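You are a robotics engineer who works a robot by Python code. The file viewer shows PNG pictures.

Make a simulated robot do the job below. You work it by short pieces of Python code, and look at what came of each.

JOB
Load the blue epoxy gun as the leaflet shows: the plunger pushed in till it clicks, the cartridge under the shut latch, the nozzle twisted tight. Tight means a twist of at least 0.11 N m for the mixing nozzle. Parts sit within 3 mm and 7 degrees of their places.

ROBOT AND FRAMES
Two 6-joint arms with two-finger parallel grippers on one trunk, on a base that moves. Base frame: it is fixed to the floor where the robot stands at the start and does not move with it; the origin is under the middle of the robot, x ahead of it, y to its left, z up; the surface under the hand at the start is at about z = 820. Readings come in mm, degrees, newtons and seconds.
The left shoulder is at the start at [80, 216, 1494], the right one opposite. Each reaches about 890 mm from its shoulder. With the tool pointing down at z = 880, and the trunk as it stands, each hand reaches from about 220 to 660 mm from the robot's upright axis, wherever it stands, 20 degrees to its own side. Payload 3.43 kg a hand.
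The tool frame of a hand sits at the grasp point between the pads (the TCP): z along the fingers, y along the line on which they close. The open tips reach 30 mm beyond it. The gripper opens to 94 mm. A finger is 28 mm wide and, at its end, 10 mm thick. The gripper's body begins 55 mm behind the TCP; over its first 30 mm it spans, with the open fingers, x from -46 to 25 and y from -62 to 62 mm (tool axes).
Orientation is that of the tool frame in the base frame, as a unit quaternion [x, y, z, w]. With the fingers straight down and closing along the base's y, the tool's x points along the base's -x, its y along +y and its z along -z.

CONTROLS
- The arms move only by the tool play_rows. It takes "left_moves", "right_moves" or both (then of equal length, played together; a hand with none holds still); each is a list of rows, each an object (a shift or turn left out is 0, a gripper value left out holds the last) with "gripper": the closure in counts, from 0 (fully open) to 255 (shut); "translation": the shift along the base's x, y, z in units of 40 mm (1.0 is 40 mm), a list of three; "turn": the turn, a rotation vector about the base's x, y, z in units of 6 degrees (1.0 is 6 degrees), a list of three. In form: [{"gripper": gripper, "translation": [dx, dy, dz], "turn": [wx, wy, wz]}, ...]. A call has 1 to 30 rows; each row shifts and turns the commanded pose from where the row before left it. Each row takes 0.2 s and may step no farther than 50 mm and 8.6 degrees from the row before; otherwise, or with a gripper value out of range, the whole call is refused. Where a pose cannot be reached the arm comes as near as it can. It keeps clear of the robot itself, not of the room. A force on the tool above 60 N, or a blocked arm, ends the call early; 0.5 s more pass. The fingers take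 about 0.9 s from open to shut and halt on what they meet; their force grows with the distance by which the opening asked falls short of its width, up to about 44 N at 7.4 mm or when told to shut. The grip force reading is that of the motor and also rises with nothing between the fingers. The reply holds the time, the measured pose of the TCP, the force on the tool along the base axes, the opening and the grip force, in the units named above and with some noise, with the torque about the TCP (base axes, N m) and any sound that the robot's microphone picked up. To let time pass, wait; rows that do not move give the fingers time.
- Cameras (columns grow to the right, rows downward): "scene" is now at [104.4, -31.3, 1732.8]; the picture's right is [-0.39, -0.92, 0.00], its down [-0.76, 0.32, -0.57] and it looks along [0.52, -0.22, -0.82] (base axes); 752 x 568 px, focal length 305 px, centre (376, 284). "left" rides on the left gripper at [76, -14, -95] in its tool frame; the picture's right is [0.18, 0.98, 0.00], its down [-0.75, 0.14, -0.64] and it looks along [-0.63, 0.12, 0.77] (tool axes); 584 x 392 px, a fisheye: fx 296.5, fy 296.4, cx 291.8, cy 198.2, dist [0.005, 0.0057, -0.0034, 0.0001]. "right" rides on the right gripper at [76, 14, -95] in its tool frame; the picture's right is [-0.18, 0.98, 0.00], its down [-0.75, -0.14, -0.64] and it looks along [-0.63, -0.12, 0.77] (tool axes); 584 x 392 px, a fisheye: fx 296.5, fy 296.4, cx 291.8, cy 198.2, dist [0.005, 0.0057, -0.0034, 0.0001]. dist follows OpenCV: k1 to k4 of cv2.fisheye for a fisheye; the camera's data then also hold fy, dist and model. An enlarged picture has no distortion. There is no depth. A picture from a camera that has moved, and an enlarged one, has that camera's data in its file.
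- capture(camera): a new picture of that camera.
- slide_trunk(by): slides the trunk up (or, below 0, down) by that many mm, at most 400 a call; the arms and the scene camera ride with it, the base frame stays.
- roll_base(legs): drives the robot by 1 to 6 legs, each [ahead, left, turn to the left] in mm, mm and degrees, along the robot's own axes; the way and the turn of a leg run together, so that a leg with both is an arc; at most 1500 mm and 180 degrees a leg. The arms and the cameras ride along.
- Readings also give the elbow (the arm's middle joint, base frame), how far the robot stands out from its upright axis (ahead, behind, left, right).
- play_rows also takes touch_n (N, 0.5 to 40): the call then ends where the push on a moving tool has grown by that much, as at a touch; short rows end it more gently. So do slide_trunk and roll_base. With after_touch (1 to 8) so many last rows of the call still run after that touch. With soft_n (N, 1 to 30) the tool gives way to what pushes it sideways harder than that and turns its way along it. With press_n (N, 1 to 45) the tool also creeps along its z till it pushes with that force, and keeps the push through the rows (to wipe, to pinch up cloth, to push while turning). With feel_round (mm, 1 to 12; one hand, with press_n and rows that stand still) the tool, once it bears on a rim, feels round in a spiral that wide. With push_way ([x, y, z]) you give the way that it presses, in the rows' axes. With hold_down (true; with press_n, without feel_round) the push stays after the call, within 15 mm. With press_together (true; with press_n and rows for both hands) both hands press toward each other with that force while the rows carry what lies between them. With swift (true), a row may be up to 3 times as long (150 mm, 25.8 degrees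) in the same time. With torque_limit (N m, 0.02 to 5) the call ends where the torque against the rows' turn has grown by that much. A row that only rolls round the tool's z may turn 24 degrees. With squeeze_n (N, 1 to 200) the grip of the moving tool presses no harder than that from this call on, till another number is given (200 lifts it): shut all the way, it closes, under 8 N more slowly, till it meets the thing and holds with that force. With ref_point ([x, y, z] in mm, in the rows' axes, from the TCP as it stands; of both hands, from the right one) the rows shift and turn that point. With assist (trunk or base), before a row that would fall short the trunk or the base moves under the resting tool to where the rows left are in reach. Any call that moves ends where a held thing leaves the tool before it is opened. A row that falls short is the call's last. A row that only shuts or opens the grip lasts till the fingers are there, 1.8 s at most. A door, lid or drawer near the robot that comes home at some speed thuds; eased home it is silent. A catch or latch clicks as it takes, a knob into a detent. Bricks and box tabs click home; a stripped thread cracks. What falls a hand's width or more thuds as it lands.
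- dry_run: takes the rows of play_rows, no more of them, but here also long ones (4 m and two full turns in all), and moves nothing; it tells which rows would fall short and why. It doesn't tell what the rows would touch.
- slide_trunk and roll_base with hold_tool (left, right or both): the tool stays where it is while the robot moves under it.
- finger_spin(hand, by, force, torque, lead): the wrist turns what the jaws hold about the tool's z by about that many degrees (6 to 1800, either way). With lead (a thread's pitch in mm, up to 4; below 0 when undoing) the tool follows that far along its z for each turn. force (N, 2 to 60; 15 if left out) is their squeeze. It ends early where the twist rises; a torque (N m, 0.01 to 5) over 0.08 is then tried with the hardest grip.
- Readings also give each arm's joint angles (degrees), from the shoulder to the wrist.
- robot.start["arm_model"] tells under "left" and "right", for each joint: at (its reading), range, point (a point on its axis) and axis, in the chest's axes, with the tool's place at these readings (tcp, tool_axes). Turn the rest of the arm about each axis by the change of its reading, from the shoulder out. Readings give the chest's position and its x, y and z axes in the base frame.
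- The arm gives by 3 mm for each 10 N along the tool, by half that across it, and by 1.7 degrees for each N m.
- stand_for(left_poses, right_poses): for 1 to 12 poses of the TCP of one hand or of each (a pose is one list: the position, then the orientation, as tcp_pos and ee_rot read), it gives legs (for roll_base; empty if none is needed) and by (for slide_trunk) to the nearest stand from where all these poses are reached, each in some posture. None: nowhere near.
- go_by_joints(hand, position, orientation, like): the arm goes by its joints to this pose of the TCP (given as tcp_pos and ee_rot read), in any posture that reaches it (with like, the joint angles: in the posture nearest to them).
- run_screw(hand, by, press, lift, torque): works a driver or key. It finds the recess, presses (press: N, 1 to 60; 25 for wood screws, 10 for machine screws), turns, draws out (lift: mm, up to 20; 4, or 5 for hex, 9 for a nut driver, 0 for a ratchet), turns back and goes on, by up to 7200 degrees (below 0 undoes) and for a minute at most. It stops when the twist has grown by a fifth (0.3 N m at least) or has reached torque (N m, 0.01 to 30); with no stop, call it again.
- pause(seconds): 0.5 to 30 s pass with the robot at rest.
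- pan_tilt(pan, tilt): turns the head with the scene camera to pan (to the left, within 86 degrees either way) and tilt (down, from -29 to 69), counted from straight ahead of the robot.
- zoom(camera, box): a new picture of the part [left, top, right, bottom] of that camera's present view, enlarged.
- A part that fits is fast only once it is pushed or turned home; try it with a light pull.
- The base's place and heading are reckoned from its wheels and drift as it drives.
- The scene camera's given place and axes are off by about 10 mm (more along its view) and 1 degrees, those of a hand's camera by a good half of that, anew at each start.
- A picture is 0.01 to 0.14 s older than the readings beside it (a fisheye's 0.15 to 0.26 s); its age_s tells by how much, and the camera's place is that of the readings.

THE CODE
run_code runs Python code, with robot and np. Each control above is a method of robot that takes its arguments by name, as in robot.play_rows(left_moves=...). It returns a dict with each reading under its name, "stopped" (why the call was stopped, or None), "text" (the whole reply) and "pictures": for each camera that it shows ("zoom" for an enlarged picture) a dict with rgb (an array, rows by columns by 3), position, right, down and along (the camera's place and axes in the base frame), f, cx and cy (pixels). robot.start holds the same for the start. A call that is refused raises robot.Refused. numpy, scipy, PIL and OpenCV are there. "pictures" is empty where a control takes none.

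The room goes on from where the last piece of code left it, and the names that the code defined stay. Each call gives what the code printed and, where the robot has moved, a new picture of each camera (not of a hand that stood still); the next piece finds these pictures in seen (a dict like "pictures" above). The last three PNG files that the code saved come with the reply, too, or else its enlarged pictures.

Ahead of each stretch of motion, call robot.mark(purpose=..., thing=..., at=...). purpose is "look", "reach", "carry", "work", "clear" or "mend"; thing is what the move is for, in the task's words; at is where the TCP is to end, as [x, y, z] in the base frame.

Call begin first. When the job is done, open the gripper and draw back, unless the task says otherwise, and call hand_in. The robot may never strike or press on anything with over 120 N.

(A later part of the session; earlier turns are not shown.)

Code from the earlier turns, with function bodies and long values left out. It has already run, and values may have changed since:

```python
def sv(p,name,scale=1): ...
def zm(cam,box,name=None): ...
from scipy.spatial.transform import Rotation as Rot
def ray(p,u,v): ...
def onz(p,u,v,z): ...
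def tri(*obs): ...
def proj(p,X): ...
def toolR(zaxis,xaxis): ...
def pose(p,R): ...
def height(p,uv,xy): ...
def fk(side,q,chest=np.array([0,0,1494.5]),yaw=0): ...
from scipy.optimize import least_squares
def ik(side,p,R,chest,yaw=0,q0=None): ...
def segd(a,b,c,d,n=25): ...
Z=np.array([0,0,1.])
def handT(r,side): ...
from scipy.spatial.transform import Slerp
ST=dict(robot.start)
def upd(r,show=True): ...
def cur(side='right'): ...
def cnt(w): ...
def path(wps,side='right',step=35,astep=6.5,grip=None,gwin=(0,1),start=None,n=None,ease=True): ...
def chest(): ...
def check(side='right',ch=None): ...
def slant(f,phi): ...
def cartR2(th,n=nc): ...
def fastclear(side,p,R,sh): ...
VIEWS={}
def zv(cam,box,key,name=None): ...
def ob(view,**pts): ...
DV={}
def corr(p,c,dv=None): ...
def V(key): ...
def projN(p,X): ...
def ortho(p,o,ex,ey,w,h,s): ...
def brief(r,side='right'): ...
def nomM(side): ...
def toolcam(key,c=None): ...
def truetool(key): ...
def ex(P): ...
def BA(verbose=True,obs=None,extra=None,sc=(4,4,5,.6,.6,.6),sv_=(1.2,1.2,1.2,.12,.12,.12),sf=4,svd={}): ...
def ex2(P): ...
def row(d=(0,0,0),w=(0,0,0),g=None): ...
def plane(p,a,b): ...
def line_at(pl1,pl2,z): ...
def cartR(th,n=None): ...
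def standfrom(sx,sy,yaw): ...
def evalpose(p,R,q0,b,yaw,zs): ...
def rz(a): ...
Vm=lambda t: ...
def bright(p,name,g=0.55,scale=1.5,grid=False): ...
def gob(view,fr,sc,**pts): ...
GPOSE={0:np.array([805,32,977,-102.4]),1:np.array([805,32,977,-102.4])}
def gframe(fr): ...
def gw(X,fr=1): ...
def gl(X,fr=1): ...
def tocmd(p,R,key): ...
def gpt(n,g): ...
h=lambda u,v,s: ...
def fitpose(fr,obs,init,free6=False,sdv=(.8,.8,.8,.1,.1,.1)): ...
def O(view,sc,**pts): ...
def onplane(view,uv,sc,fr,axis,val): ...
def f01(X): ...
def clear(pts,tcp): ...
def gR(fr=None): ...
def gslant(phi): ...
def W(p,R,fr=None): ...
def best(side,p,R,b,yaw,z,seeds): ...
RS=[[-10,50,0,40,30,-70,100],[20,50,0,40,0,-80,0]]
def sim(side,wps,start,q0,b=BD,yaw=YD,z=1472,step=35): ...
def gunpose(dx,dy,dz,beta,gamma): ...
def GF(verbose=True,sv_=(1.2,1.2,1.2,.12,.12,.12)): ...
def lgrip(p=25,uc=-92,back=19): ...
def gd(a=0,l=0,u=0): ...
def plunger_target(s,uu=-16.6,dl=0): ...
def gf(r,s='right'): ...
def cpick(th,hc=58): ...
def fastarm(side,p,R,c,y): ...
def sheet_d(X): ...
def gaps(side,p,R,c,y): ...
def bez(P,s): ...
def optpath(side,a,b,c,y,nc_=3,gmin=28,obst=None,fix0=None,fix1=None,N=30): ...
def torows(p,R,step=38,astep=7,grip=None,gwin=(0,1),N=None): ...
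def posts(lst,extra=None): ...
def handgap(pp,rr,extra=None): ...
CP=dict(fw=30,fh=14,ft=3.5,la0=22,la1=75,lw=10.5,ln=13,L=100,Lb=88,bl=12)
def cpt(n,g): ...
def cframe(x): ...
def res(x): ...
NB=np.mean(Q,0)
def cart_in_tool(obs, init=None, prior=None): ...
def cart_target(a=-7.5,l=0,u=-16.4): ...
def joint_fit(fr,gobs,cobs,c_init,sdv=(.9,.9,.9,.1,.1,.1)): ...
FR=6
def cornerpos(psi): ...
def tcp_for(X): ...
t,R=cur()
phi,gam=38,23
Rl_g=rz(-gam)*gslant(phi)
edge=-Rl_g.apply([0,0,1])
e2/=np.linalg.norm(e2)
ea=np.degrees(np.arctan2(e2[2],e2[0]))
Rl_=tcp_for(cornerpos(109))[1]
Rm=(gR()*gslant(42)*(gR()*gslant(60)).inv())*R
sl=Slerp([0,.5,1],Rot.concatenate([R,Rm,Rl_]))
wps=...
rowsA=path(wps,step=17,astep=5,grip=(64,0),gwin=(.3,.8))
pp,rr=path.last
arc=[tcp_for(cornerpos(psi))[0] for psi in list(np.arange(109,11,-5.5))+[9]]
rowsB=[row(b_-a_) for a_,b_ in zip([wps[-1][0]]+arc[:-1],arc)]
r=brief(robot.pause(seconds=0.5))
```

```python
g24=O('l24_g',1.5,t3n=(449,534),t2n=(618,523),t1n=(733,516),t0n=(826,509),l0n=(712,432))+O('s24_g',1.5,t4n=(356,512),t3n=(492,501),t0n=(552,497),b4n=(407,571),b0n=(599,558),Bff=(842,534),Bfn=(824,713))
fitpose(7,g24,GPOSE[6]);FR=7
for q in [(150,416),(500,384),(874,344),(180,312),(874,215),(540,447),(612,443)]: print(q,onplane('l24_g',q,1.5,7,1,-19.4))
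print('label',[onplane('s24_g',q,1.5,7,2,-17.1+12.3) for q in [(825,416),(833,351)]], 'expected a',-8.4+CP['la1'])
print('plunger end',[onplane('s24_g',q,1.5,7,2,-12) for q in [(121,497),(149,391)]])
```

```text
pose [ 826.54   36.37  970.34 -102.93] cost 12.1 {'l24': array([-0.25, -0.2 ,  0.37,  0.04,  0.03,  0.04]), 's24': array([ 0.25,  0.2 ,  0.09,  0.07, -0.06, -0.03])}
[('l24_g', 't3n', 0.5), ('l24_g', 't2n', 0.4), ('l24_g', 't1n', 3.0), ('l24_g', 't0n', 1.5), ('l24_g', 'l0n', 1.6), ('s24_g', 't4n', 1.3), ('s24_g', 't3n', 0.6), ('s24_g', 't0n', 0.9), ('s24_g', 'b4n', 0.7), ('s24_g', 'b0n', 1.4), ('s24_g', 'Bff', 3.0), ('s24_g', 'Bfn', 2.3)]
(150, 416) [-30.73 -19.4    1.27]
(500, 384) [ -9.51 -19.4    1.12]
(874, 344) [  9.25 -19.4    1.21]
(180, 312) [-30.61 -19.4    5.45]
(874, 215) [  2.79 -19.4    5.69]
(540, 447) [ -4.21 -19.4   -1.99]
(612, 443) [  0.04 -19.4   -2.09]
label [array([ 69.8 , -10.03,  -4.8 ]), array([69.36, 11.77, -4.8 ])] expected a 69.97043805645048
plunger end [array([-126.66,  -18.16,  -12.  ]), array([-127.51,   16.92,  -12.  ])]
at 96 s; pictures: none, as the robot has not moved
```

```python
c0,y0=chest();tl,Rl=cur('left');o7,M7=gframe(7);G_inL=(Rl.inv().apply(o7-tl),Rl.inv()*Rot.from_matrix(M7));L_table=(tl.copy(),Rl)
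GC=np.array([-55,0,-92.])
def gunpose(dx,dy,dz,beta,gamma=0):
    R=rz(gamma)*Rot.from_matrix(M7)*Rot.from_euler('y',-beta,degrees=True)
    return o7+M7@GC+np.array([dx,dy,dz])-R.apply(GC),R
def leftfor(o,R):Rt=R*G_inL[1].inv();return o-Rt.apply(G_inL[0]),Rt
GUNPTS=np.array([(-97,31,-151),(-97,-31,-151),(31,31,-151),(31,-31,-151),(-127,17,-22),(-127,-17,-22)],float)
for par in ((0,0,35,30),(0,0,35,35),(0,0,40,40),(0,-20,40,35),(0,-20,40,40),(0,-30,40,45),(0,0,60,30)):
    o,R=gunpose(*par);p,Rt=leftfor(o,R);e,q,pts=best('left',p,Rt,c0[:2],y0,c0[2],[ST['left_joint angles']]);s=f'{par} low {(o+R.apply(GUNPTS))[:,2].min():.0f} L e{e:.0f} c{clear(pts,p):.0f} {q.round(0)}'
    for a_ in (152,195):
        p=o+R.apply([a_,0,-17]);e,q,pts=best('right',p,R*gslant(90),c0[:2],y0,c0[2],RS);s+=f' R e{e:.0f} c{clear(pts,p):.0f} {q.round(0)}'
    print(s)
for az in (180,200,220):
  Rn=toolR(-Z,[np.cos(np.radians(az)),np.sin(np.radians(az)),0])
  for z in (907,950,998):
    p=np.r_[NB[:2],z];e,q,pts=best('right',p,Rn,c0[:2],y0,c0[2],[[30,0,0,90,0,-90,-30]]);print(az,z,round(e),q.round(0),round(clear(pts,p)),handgap(p[None],Rot.concatenate([Rn])))
```

```text
(0, 0, 35, 30) low 841 L e0 c101 [  9.  15.   0.  59.  68. -32. 116.] R e0 c68 [-12.  27.   0.  73.  53. -69. 115.] R e0 c64 [ -8.  24.   0.  81.  53. -76. 118.]
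(0, 0, 35, 35) low 841 L e0 c106 [ 10.  16.   0.  57.  71. -34. 117.] R e0 c82 [-14.  30.   0.  73.  46. -72. 121.] R e0 c78 [-11.  27.   0.  82.  46. -78. 123.]
(0, 0, 40, 40) low 846 L e0 c111 [ 11.  17.   0.  57.  73. -37. 120.] R e0 c99 [-17.  33.   0.  73.  40. -75. 126.] R e0 c94 [-14.  31.   0.  81.  41. -82. 128.]
(0, -20, 40, 35) low 846 L e0 c94 [  7.  14.   0.  60.  68. -33. 121.] R e0 c79 [-12.  29.   0.  76.  47. -75. 121.] R e0 c77 [ -9.  27.   0.  84.  47. -81. 123.]
(0, -20, 40, 40) low 846 L e0 c99 [  8.  15.   0.  58.  72. -35. 122.] R e0 c94 [-15.  32.   0.  75.  41. -77. 125.] R e0 c91 [-12.  30.   0.  83.  42. -84. 127.]
(0, -30, 40, 45) low 847 L e0 c97 [  8.  16.   0.  57.  75. -36. 124.] R e0 c107 [-16.  35.   0.  74.  36. -81. 128.] R e0 c103 [-14.  33.   0.  82.  37. -88. 130.]
(0, 0, 60, 30) low 866 L e0 c104 [  9.  13.   0.  66.  61. -34. 125.] R e0 c74 [-12.  27.   0.  77.  51. -72. 119.] R e0 c71 [ -8.  25.   0.  84.  52. -78. 121.]
180 907 0 [ 37.   4.   0.  92.  -0. -96. -31.] 100 [160.]
180 950 0 [  37.    5.    0.   99.   -0. -104.  -31.] 105 [146.]
180 998 0 [  37.    6.    0.  106.   -0. -112.  -31.] 109 [143.]
200 907 0 [ 37.   4.   0.  92.  -0. -96. -51.] 100 [159.]
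200 950 0 [  37.    5.    0.   99.   -0. -104.  -51.] 105 [148.]
200 998 0 [  37.    6.    0.  106.   -0. -112.  -51.] 109 [144.]
220 907 0 [ 37.   4.   0.  92.  -0. -96. -71.] 100 [169.]
220 950 0 [  37.    5.    0.   99.   -0. -104.  -71.] 105 [160.]
220 998 0 [  37.    6.    0.  106.   -0. -112.  -71.] 109 [147.]
at 96 s; pictures: none, as the robot has not moved
```

```python
az=np.radians(200);xn=np.array([np.cos(az),np.sin(az),0]);Rn=toolR(-Z,xn)
pn=np.r_[NB[:2],907.];pre=np.r_[NB[:2],972.]-xn*24
t,R=cur();t=t-Z*3;t1_=t+Z*22
P_,R_=optpath('right',(t1_,R),(pre,Rn),c0,y0,fix0=np.r_[gd(25,0,35),0,0,0],fix1=np.r_[-xn*55+Z*30,0,0,0],obst=posts([(NB,957,20)]),gmin=30)
P_=np.vstack([t+np.linspace(0,1,6,endpoint=False)[:,None]*(t1_-t),P_]);R_=Rot.concatenate([R]*6+[R_])
rows=torows(P_,R_,step=38,astep=7.5,grip=(0,44),gwin=(.3,.8));check();ppR,rrR=path.last;print(gaps('right',ppR,rrR,c0,y0)[0].round(0),handgap(ppR,rrR))
print([rr_.inv().apply(NB+Z*125-p_).round(0).tolist() for p_,rr_ in zip(ppR[-6:],rrR[-6:])])
oT,RT=gunpose(0,-5,40,40);pL,RL=leftfor(oT,RT);om,Rm_=gunpose(0,0,14,3);pm,Rml=leftfor(om,Rm_)
lr=path([(pm,Rml),(pL,RL)],side='left',step=12,astep=4.5);check('left');ppL,rrL=path.last
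print('low',[round((p_+R_.apply(G_inL[0]+G_inL[1].apply(GUNPTS)))[:,2].min()) for p_,R_ in zip(ppL,rrL)])
k0=len(rows)-len(lr);lrows=[row()]*k0+lr;print(len(rows),k0,ppR[k0])
print(robot.dry_run(right_moves=rows,left_moves=lrows)['text'])
```

```text
0 [ 820.   33. 1007.] e0 clr91 [-27.  37.   0.  53.  16. -55. 153.] elb [ 482. -245. 1205.]
1 [ 820.   33. 1020.] e0 clr94 [-27.  37.   0.  56.  16. -58. 154.] elb [ 481. -245. 1204.]
2 [ 814.   20. 1041.] e0 clr92 [-27.  34.   0.  64.  14. -65. 153.] elb [ 474. -253. 1195.]
3 [ 800.   -6. 1056.] e0 clr87 [-26.  31.   0.  73.  12. -73. 148.] elb [ 463. -264. 1183.]
4 [ 787.  -32. 1069.] e0 clr84 [-25.  29.   0.  81.  10. -80. 142.] elb [ 453. -273. 1173.]
5 [ 774.  -57. 1079.] e0 clr81 [-24.  26.   0.  88.   8. -87. 135.] elb [ 444. -282. 1165.]
6 [ 761.  -83. 1089.] e0 clr80 [-23.  24.   0.  94.   7. -92. 128.] elb [ 434. -292. 1157.]
7 [ 749. -110. 1096.] e0 clr79 [-22.  22.   0.  99.   6. -96. 120.] elb [ 424. -302. 1150.]
8 [ 737. -138. 1102.] e0 clr78 [ -20.   19.    0.  105.    5. -100.  111.] elb [ 414. -313. 1143.]
9 [ 726. -166. 1105.] e0 clr78 [ -18.   17.    0.  109.    4. -103.  102.] elb [ 404. -324. 1137.]
10 [ 716. -194. 1106.] e0 clr78 [ -15.   14.    0.  113.    4. -105.   92.] elb [ 392. -335. 1131.]
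11 [ 707. -222. 1104.] e0 clr78 [ -12.   12.    0.  117.    4. -106.   82.] elb [ 381. -346. 1126.]
12 [ 699. -251. 1100.] e0 clr79 [  -9.    9.    0.  119.    5. -107.   72.] elb [ 368. -356. 1121.]
13 [ 692. -280. 1093.] e0 clr80 [  -5.    7.    0.  121.    5. -107.   61.] elb [ 356. -364. 1118.]
14 [ 685. -309. 1084.] e0 clr82 [  -1.    5.    0.  122.    6. -107.   50.] elb [ 344. -372. 1115.]
15 [ 679. -338. 1074.] e0 clr82 [   3.    3.    0.  122.    6. -106.   39.] elb [ 334. -377. 1113.]
16 [ 674. -368. 1062.] e0 clr80 [   8.    2.    0.  121.    7. -106.   27.] elb [ 326. -382. 1112.]
17 [ 670. -397. 1049.] e0 clr77 [  12.    1.    0.  120.    7. -105.   16.] elb [ 322. -385. 1112.]
18 [ 666. -427. 1035.] e0 clr74 [  17.    2.    0.  117.    8. -105.    4.] elb [ 322. -389. 1112.]
19 [ 662. -457. 1022.] e0 clr74 [  21.    2.    0.  114.    7. -105.   -7.] elb [ 326. -393. 1112.]
20 [ 658. -486. 1010.] e0 clr76 [  25.    4.    0.  111.    6. -105.  -18.] elb [ 333. -399. 1114.]
21 [ 654. -515.  998.] e0 clr81 [  28.    5.    0.  107.    5. -106.  -29.] elb [ 342. -407. 1116.]
22 [ 647. -543.  987.] e0 clr87 [  31.    7.    0.  102.    3. -107.  -39.] elb [ 352. -415. 1118.]
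23 [ 636. -565.  978.] e0 clr94 [  33.    8.    0.  100.    0. -107.  -46.] elb [ 355. -421. 1120.]
24 [ 627. -571.  972.] e0 clr97 [  34.    8.    0.   99.   -0. -107.  -49.] elb [ 351. -421. 1119.]
[43. 46. 44. 39. 36. 33. 32. 31. 30. 30. 30. 30. 31. 32. 35. 37. 36. 33. 30. 30. 32. 36. 40. 46. 49.] [200. 196. 187. 176. 167. 160. 155. 148. 138. 130. 123. 117. 112. 108. 106.  90.  76.  65.  59.  68.  96. 122. 135. 146. 147.]
[[59.0, -132.0, 43.0], [65.0, -94.0, 38.0], [64.0, -57.0, 33.0], [53.0, -24.0, 28.0], [35.0, -3.0, 21.0], [24.0, 0.0, 16.0]]
0 [818.  93. 887.] e0 clr69 [  2.  15.   0.  52.  85. -11.  73.] elb [ 357.   67. 1131.]
1 [818.  93. 892.] e0 clr70 [  2.  14.   0.  54.  79. -12.  80.] elb [ 354.   67. 1130.]
2 [818.  93. 900.] e0 clr71 [  3.  13.   0.  57.  69. -14.  91.] elb [ 350.   67. 1129.]
3 [818.  94. 905.] e0 clr75 [  4.  13.   0.  58.  65. -17.  99.] elb [ 348.   68. 1128.]
4 [818.  94. 910.] e0 clr80 [  4.  13.   0.  59.  63. -20. 104.] elb [ 348.   70. 1128.]
5 [818.  94. 914.] e0 clr84 [  5.  13.   0.  60.  63. -22. 108.] elb [ 348.   72. 1128.]
6 [818.  94. 918.] e0 clr88 [  6.  13.   0.  61.  63. -25. 111.] elb [ 349.   74. 1129.]
7 [818.  94. 921.] e0 clr92 [  7.  14.   0.  61.  65. -28. 114.] elb [ 351.   76. 1130.]
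8 [818.  94. 923.] e0 clr96 [  8.  14.   0.  60.  66. -30. 116.] elb [ 353.   78. 1131.]
9 [818.  94. 925.] e0 clr100 [  8.  15.   0.  60.  68. -32. 118.] elb [ 356.   80. 1132.]
10 [819.  94. 926.] e0 clr104 [  9.  15.   0.  59.  70. -34. 119.] elb [ 359.   83. 1133.]
11 [819.  94. 926.] e0 clr107 [ 10.  16.   0.  58.  72. -36. 120.] elb [ 362.   85. 1135.]
12 [819.  94. 926.] e0 clr108 [ 10.  16.   0.  57.  72. -37. 121.] elb [ 363.   86. 1135.]
low [819, 823, 830, 833, 835, 837, 839, 841, 843, 844, 845, 846, 846]
24 12 [ 698.99 -251.04 1100.01]
every row is in reach
at 96 s; pictures: scene
```

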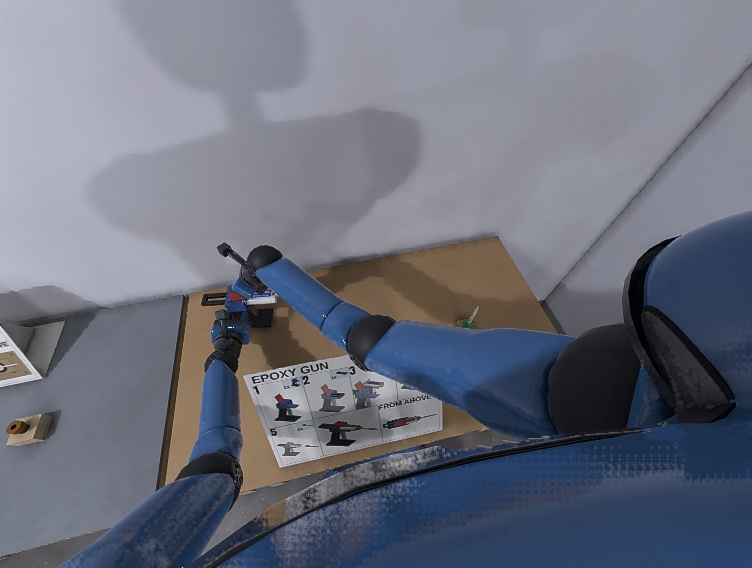

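```python
robot.mark(purpose='reach',thing='mixing nozzle',at=[float(v) for v in pn])
r=brief(robot.play_rows(right_moves=rows,left_moves=lrows));r=upd(robot.pause(seconds=0.5),False)
print(pre,pL,r['left_tcp_pos'],r['left_grasp_force'],r['left_opening'],r['left_mean force'],r['left_wrist_torque'])
zv('right',[190,0,390,220],'r25_n');bright(VIEWS['r25_n'],'a.png',scale=2,g=.8)
zv('scene',[190,235,290,335],'s25_g');bright(VIEWS['s25_g'],'b.png',g=.7,scale=2)
zv('left',[380,0,584,130],'l25_g');bright(VIEWS['l25_g'],'c.png',scale=1.5,g=.7)
```

```text
{'stopped': None, 't': 102.2, 'tcp_pos': [623.9, -570.1, 972.4], 'ee_rot': [-0.172, 0.985, 0.0, -0.002], 'ft_force': [0.2, -0.1, 0.6], 'wrist_torque': [-0.02, 0.0, -0.02], 'opening': 44.0, 'grasp_force': 0.0, 'joint angles': [34.4, 7.5, 0.0, 100.0, -0.2, -107.6, -48.4], 'chest position': [174.4, -174.4, 1473.9]}
key left joints allow a turn about the tool's z of [290.0, -50.0]
key right joints allow a turn about the tool's z of [220.0, -120.0]
[ 626.79 -571.22  972.  ] [818.86  93.9  926.23] [818.7, 92.4, 926.7] 43.8 34.1 [0.25, -0.41, -4.92] [0.08, 0.09, -0.02]
at 103 s; pictures: scene, right, left, a.png, b.png, c.png
```

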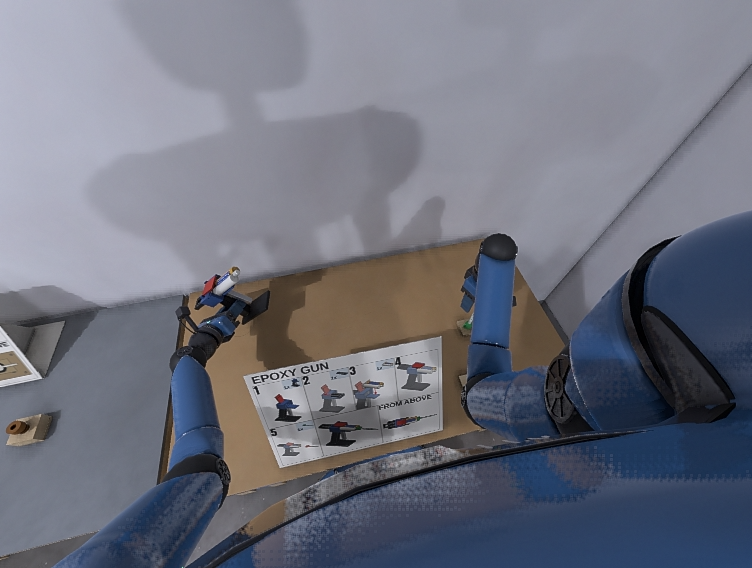

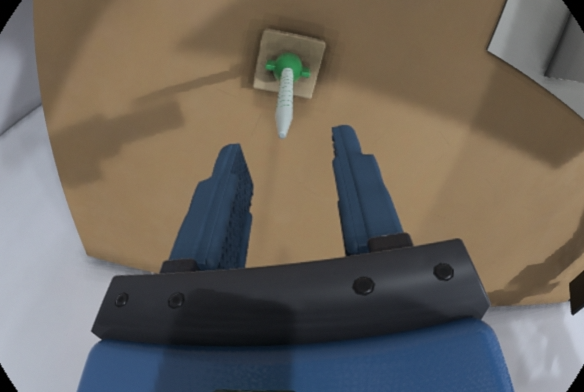

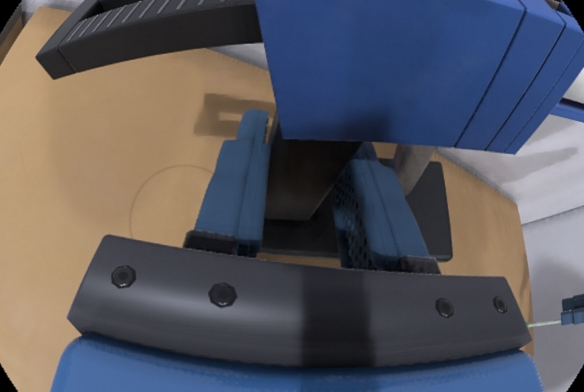

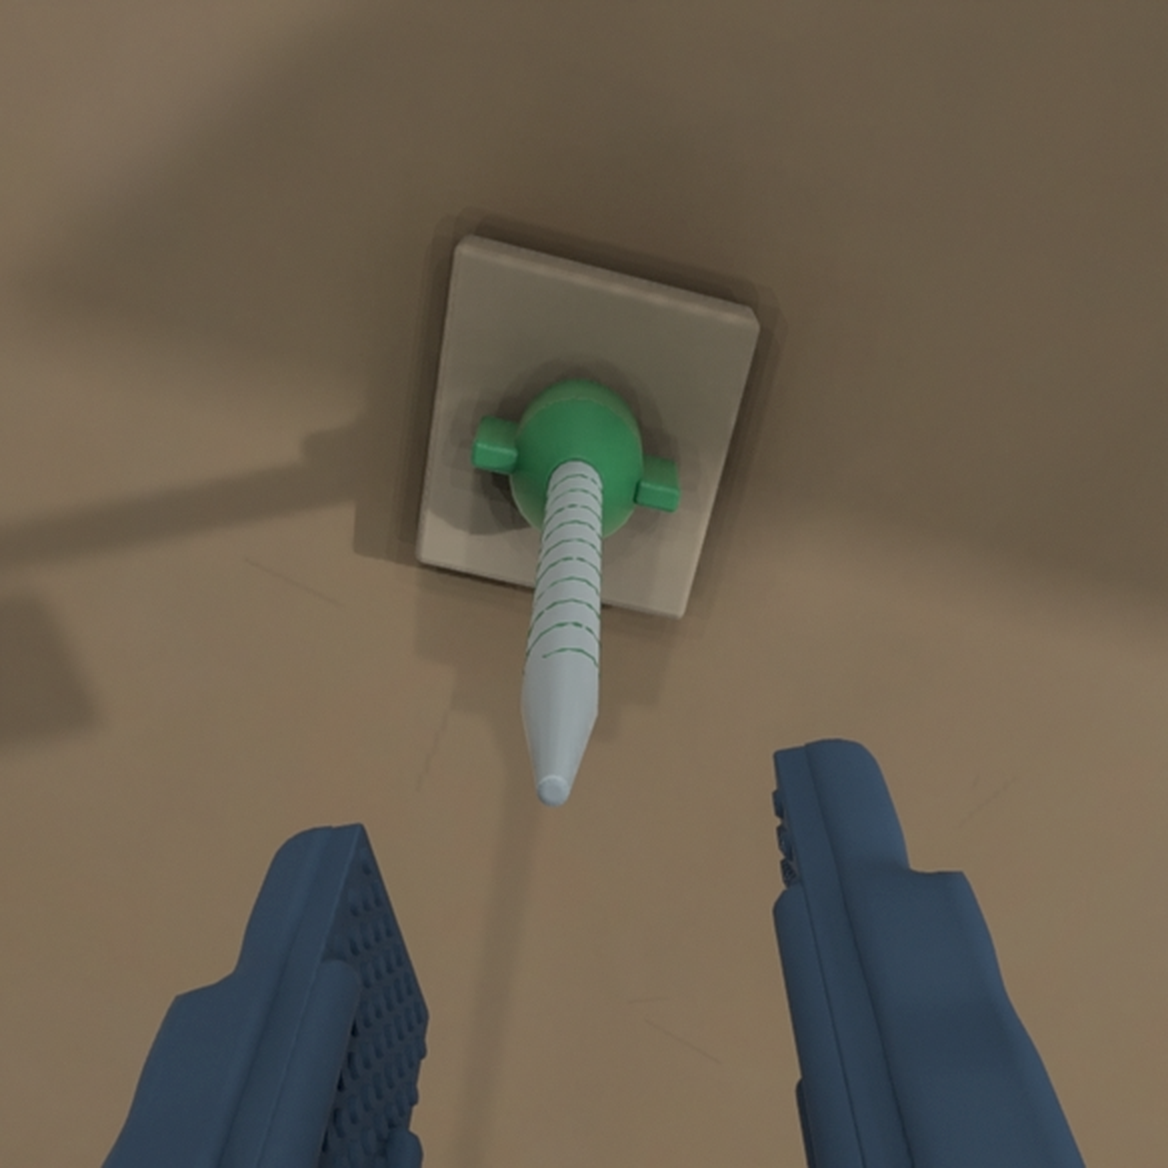

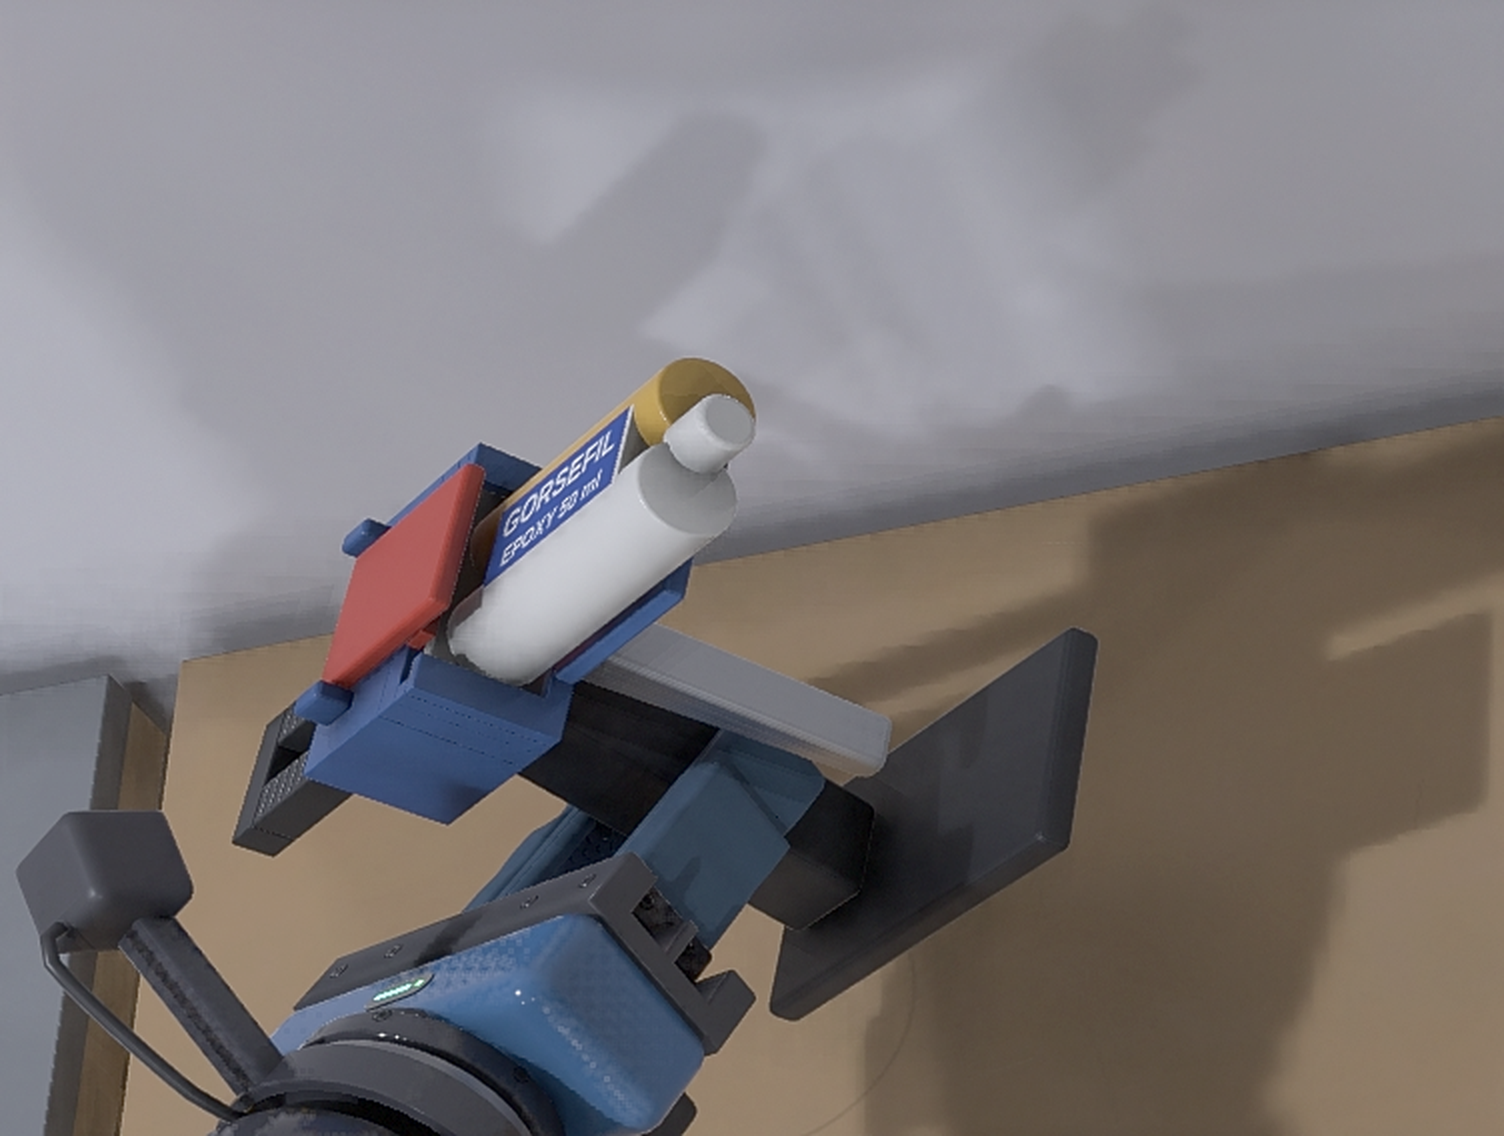

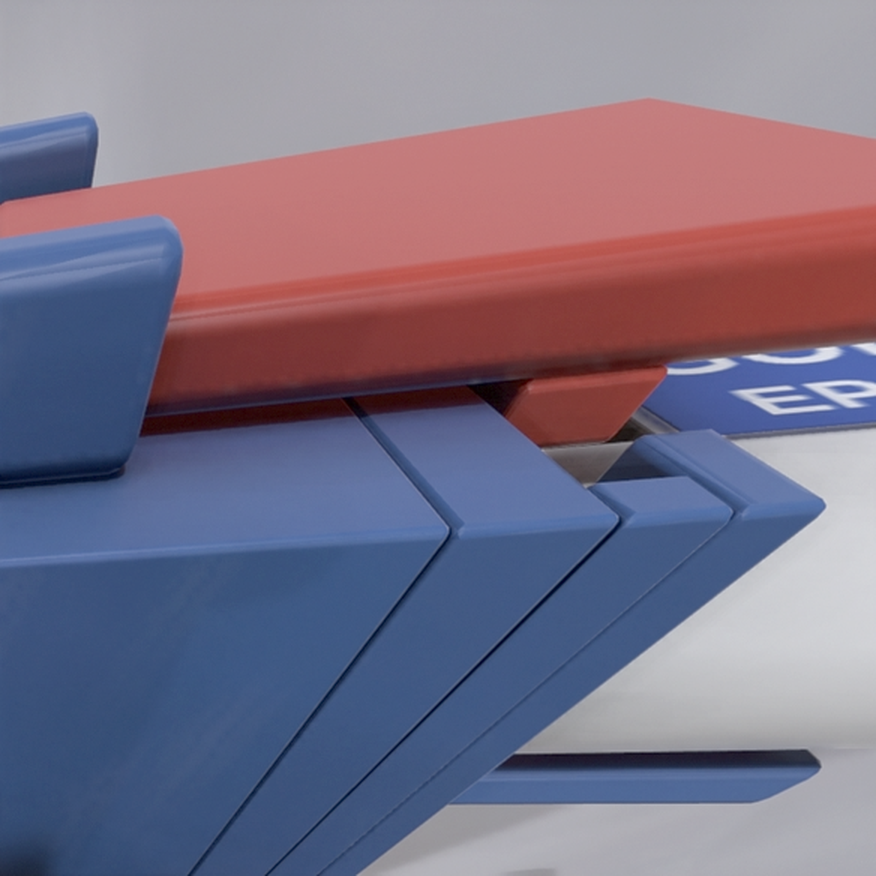

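```python
NO=O('r25_n',2,nm=(455,252),np=(759,325),fm=(418,561),fp=(684,616),tip=(553,790))+O('r18_n',2,np=(701,418),nm=(517,541),fp=(896,707),fm=(751,774),tip=(563,1133))
def npt(k,x):
    if k=='tip':return np.array([x[5],x[6],x[7]])
    return np.r_[x[:2],x[2]]+rz(x[3]).apply([x[4]*(-1 if k[0]=='n' else 1),x[4]*(-1 if k[1]=='m' else 1),0])
def res(x):
    DV['r18']=x[8:14];DV['r25']=x[14:20]
    return np.concatenate([(proj(V(v),npt(k,x))-uv)/1.2 for v,k,uv in NO]+[x[8:]/np.tile([1,1,1,.1,.1,.1],2),[(x[2]-831.3)/1.],(x[5:7]-x[:2])/1.])
s=least_squares(res,np.r_[NB,-3,24.5,NB[:2],956,np.zeros(12)]);res(s.x);print(s.cost,s.x[:8],s.x[8:]);XN=s.x[:8]
t25,R25=truetool('r25_n');print('tip in tool',R25.inv().apply(XN[5:8]-t25),'block',R25.inv().apply(XN[:3]-t25),'axis',R25.inv().apply(-Z))
v=V('r25_n')
for nm,a_,b_,z in (('tube',(546,490),(602,490),860),('tube',(527,670),(599,670),932),('hub',(515,450),(643,455),846),('wings',(473,458),(678,502),847)):
    A_,B_=onz(v,*h(*a_,2),z),onz(v,*h(*b_,2),z);print(nm,np.linalg.norm(A_-B_),(A_+B_)/2)
```

```text
5.927540499593214 [ 603.7  -579.37  831.32   -3.43   24.27  604.13 -578.82  956.08] [-0.22 -0.04 -0.16  0.01 -0.01  0.05  0.22  0.04  0.14  0.02 -0.01 -0.05]
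tip in tool [20.79  0.75 16.24] block [ 20.86   0.42 140.99] axis [-0.  0.  1.]
tube 8.516229046061158 [ 602.66 -579.59  860.  ]
tube 7.808720669006755 [ 601.99 -578.95  932.  ]
hub 20.42673262785829 [ 600.66 -579.44  846.  ]
wings 33.55131250236014 [ 604.58 -579.27  847.  ]
at 103 s; pictures: none, as the robot has not moved
```

```python
t,R=cur();d=R.apply([20.8,.6,66.]);print(t+d)
rows=path([(t+R.apply([18,.5,26]),R),(t+d,R)],step=16,grip=(44,20),gwin=(.4,1))
r=brief(robot.play_rows(right_moves=rows));r=upd(robot.pause(seconds=0.5),False);print(r['right_mean force'])
zv('right',[200,40,400,270],'r26_n');bright(VIEWS['r26_n'],'a.png',scale=2,g=.8)
zv('left',[500,280,584,350],'l26_n');bright(VIEWS['l26_n'],'b.png',scale=1.5,g=.8)
```

```text
[ 603.77 -576.63  906.58]
{'stopped': None, 't': 104.4, 'tcp_pos': [606.6, -576.9, 906.8], 'ee_rot': [-0.172, 0.985, 0.001, -0.002], 'ft_force': [-0.4, -0.3, -0.6], 'wrist_torque': [-0.01, -0.01, 0.02], 'opening': 21.9, 'grasp_force': 0.1, 'joint angles': [36.3, 4.9, 0.0, 91.3, -0.1, -96.5, -50.3], 'chest position': [174.2, -174.4, 1473.9]}
key right joints allow a turn about the tool's z of [220.0, -120.0]
[-0.31, -0.21, -0.35]
at 105 s; pictures: scene, right, a.png, b.png
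```

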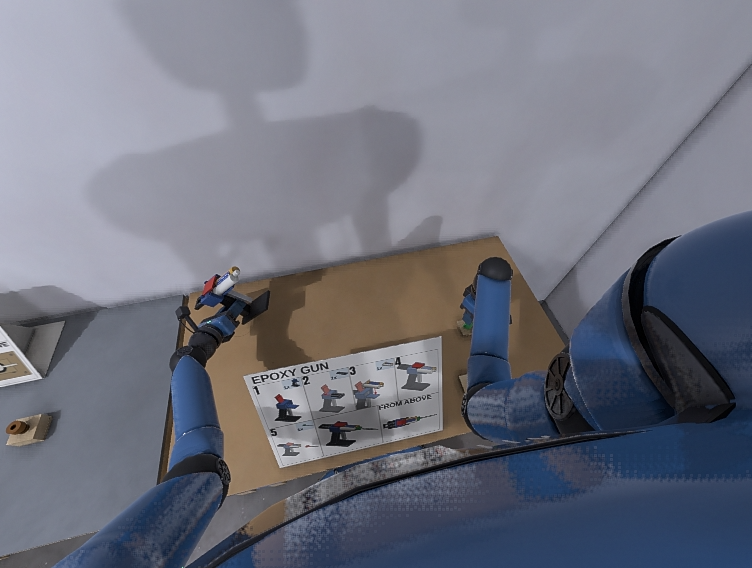

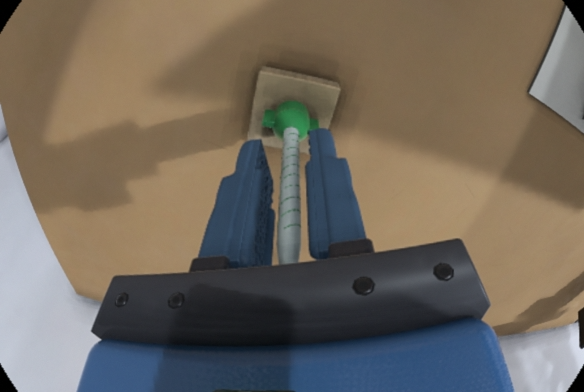

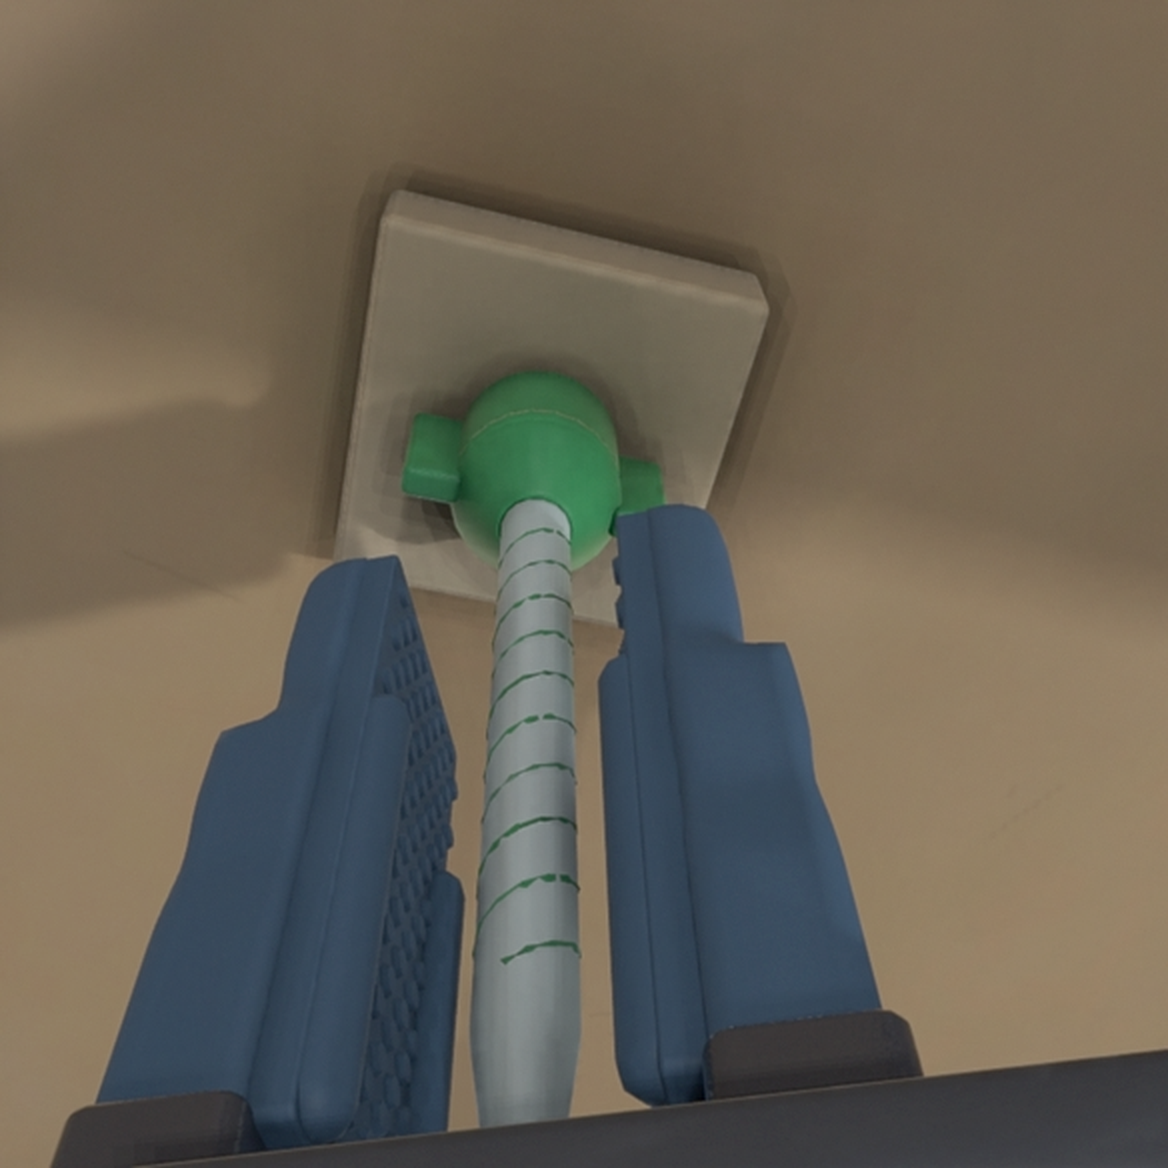

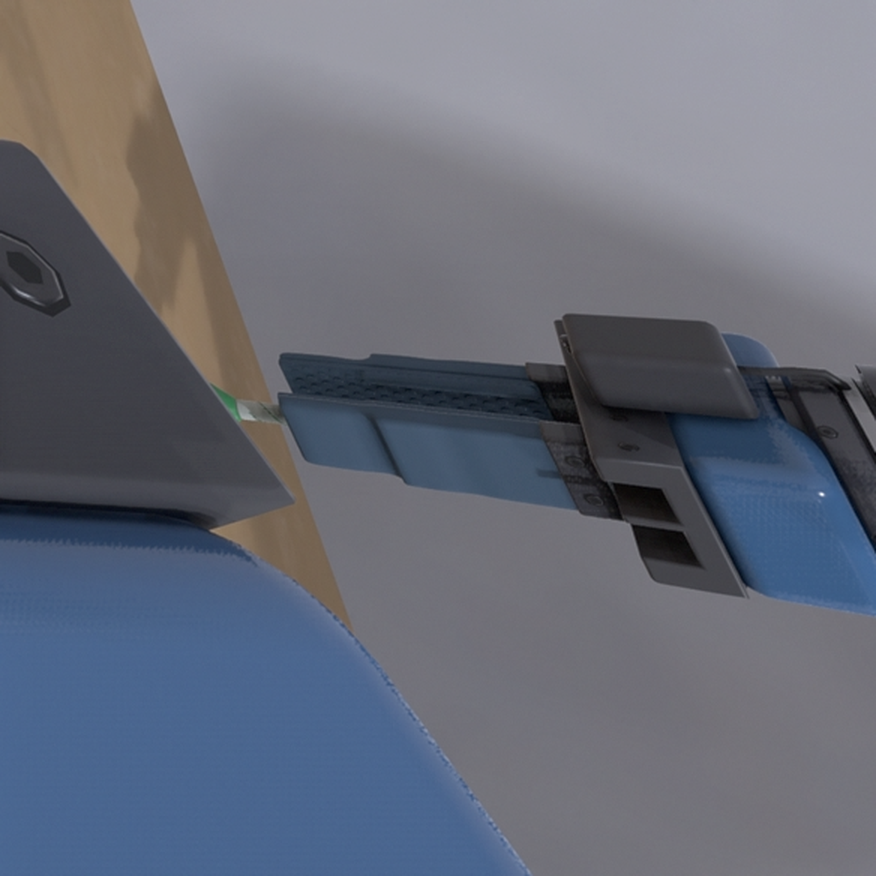

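```python
NO+=O('r26_n',2,nm=(383,220),np=(769,308),fm=(334,560))
def res(x):
    DV['r18']=x[8:14];DV['r25']=x[14:20];DV['r26']=x[20:26]
    return np.concatenate([(proj(V(v),npt(k,x))-uv)/1.2 for v,k,uv in NO]+[x[8:]/np.tile([1,1,1,.1,.1,.1],3),[(x[2]-831.3)/1.],(x[5:7]-x[:2])/1.])
s=least_squares(res,np.r_[XN,np.zeros(18)]);res(s.x);print(s.cost,s.x[:8],s.x[8:]);XN=s.x[:8]
t26,R26=truetool('r26_n');print('tip in tool',R26.inv().apply(XN[5:8]-t26),'block',R26.inv().apply(XN[:3]-t26))
v=V('l26_n')
P=lambda X:(proj(v,t26+R26.apply(X))*1.5+.25).round(1)
for X in [(14,22,30),(-14,22,30),(14,11,30),(14,-11,30),(14,-22,30),(0,0,33),(0,0,48),(3,0,33),(25,62,-55),(-46,62,-55)]:print(X,P(X))
zv('left',[520,315,570,335],'l26_m');bright(VIEWS['l26_m'],'b.png',scale=1.5,g=.7)
v=V('l26_m')
for X in [(14,22,30),(-14,22,30),(14,11,30),(14,-11,30),(14,-22,30),(0,0,33),(0,0,48),(3,0,33)]:print(X,P(X))
```

```text
15.00940405486215 [ 602.95 -578.86  831.2    -3.61   24.18  603.47 -578.36  955.75] [-0.76  0.22 -0.53  0.02  0.01  0.02 -0.32  0.47 -0.28  0.04  0.01 -0.06  1.08 -0.7   0.91 -0.03 -0.07  0.02]
tip in tool [  4.14   0.99 -49.2 ] block [ 4.2   0.61 75.35]
(14, 22, 30) [306.6 466.8]
(-14, 22, 30) [278.2 406.3]
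(14, 11, 30) [306.8 451.5]
(14, -11, 30) [307.  422.2]
(14, -22, 30) [307.2 408.1]
(0, 0, 33) [283.7 406.2]
(0, 0, 48) [238.5 400.9]
(3, 0, 33) [286.7 412.4]
(25, 62, -55) [667.  618.7]
(-46, 62, -55) [571.5 425.7]
(14, 22, 30) [258.7 466.3]
(-14, 22, 30) [207.3 356.8]
(14, 11, 30) [259.  438.6]
(14, -11, 30) [259.5 385.5]
(14, -22, 30) [259.7 360.1]
(0, 0, 33) [217.3 356.6]
(0, 0, 48) [135.4 347.1]
(3, 0, 33) [222.6 367.9]
at 105 s; pictures: b.png
```

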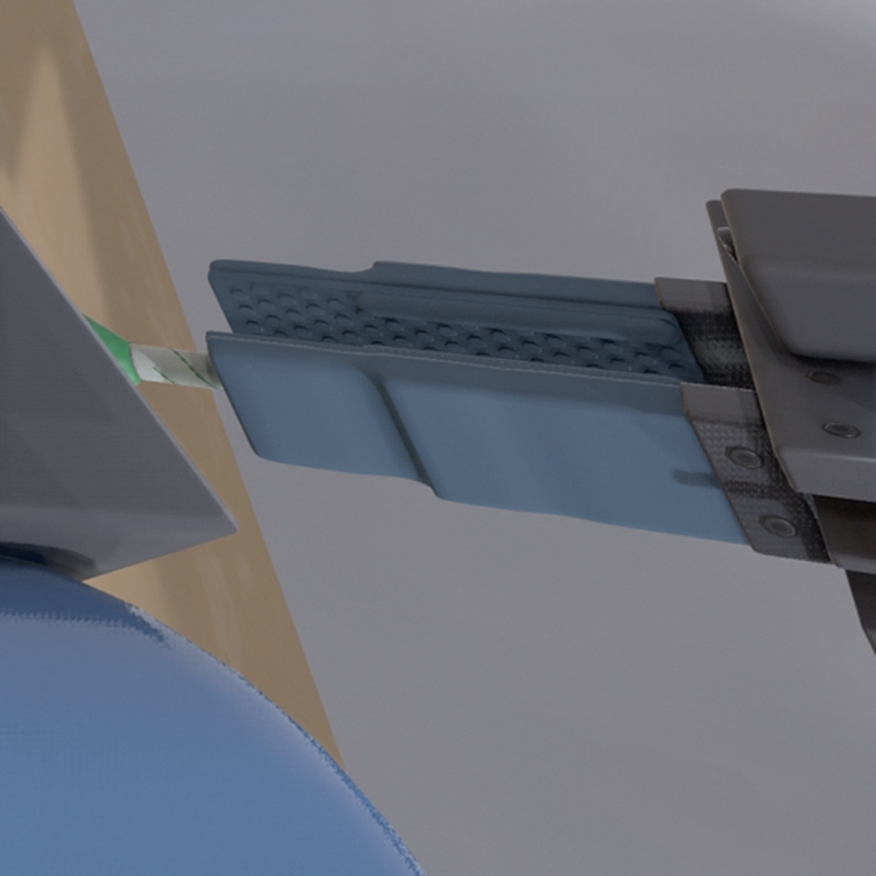

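```python
t,R=cur()
r=brief(robot.play_rows(right_moves=[row(R.apply([1.8,.35,0])),row(R.apply([1.8,.35,0]),g=cnt(16))]));r=upd(robot.pause(seconds=0.5),False)
print(R.inv().apply(cur()[0]-t))
zv('right',[200,40,400,270],'r27_n');bright(VIEWS['r27_n'],'a.png',scale=2,g=.8)
zv('left',[520,315,570,335],'l27_m');bright(VIEWS['l27_m'],'b.png',scale=1.5,g=.7)
```

```text
{'stopped': None, 't': 105.8, 'tcp_pos': [604.2, -578.0, 906.0], 'ee_rot': [-0.172, 0.985, 0.002, -0.005], 'ft_force': [0.3, -1.0, 0.0], 'wrist_torque': [-0.01, 0.0, 0.0], 'opening': 16.1, 'grasp_force': 0.1, 'joint angles': [36.6, 4.3, 0.0, 91.9, -0.3, -96.6, -50.6], 'chest position': [174.2, -174.4, 1473.9]}
key right joints allow a turn about the tool's z of [220.0, -120.0]
[ 2.7  -0.73  0.32]
at 106 s; pictures: scene, right, a.png, b.png
```

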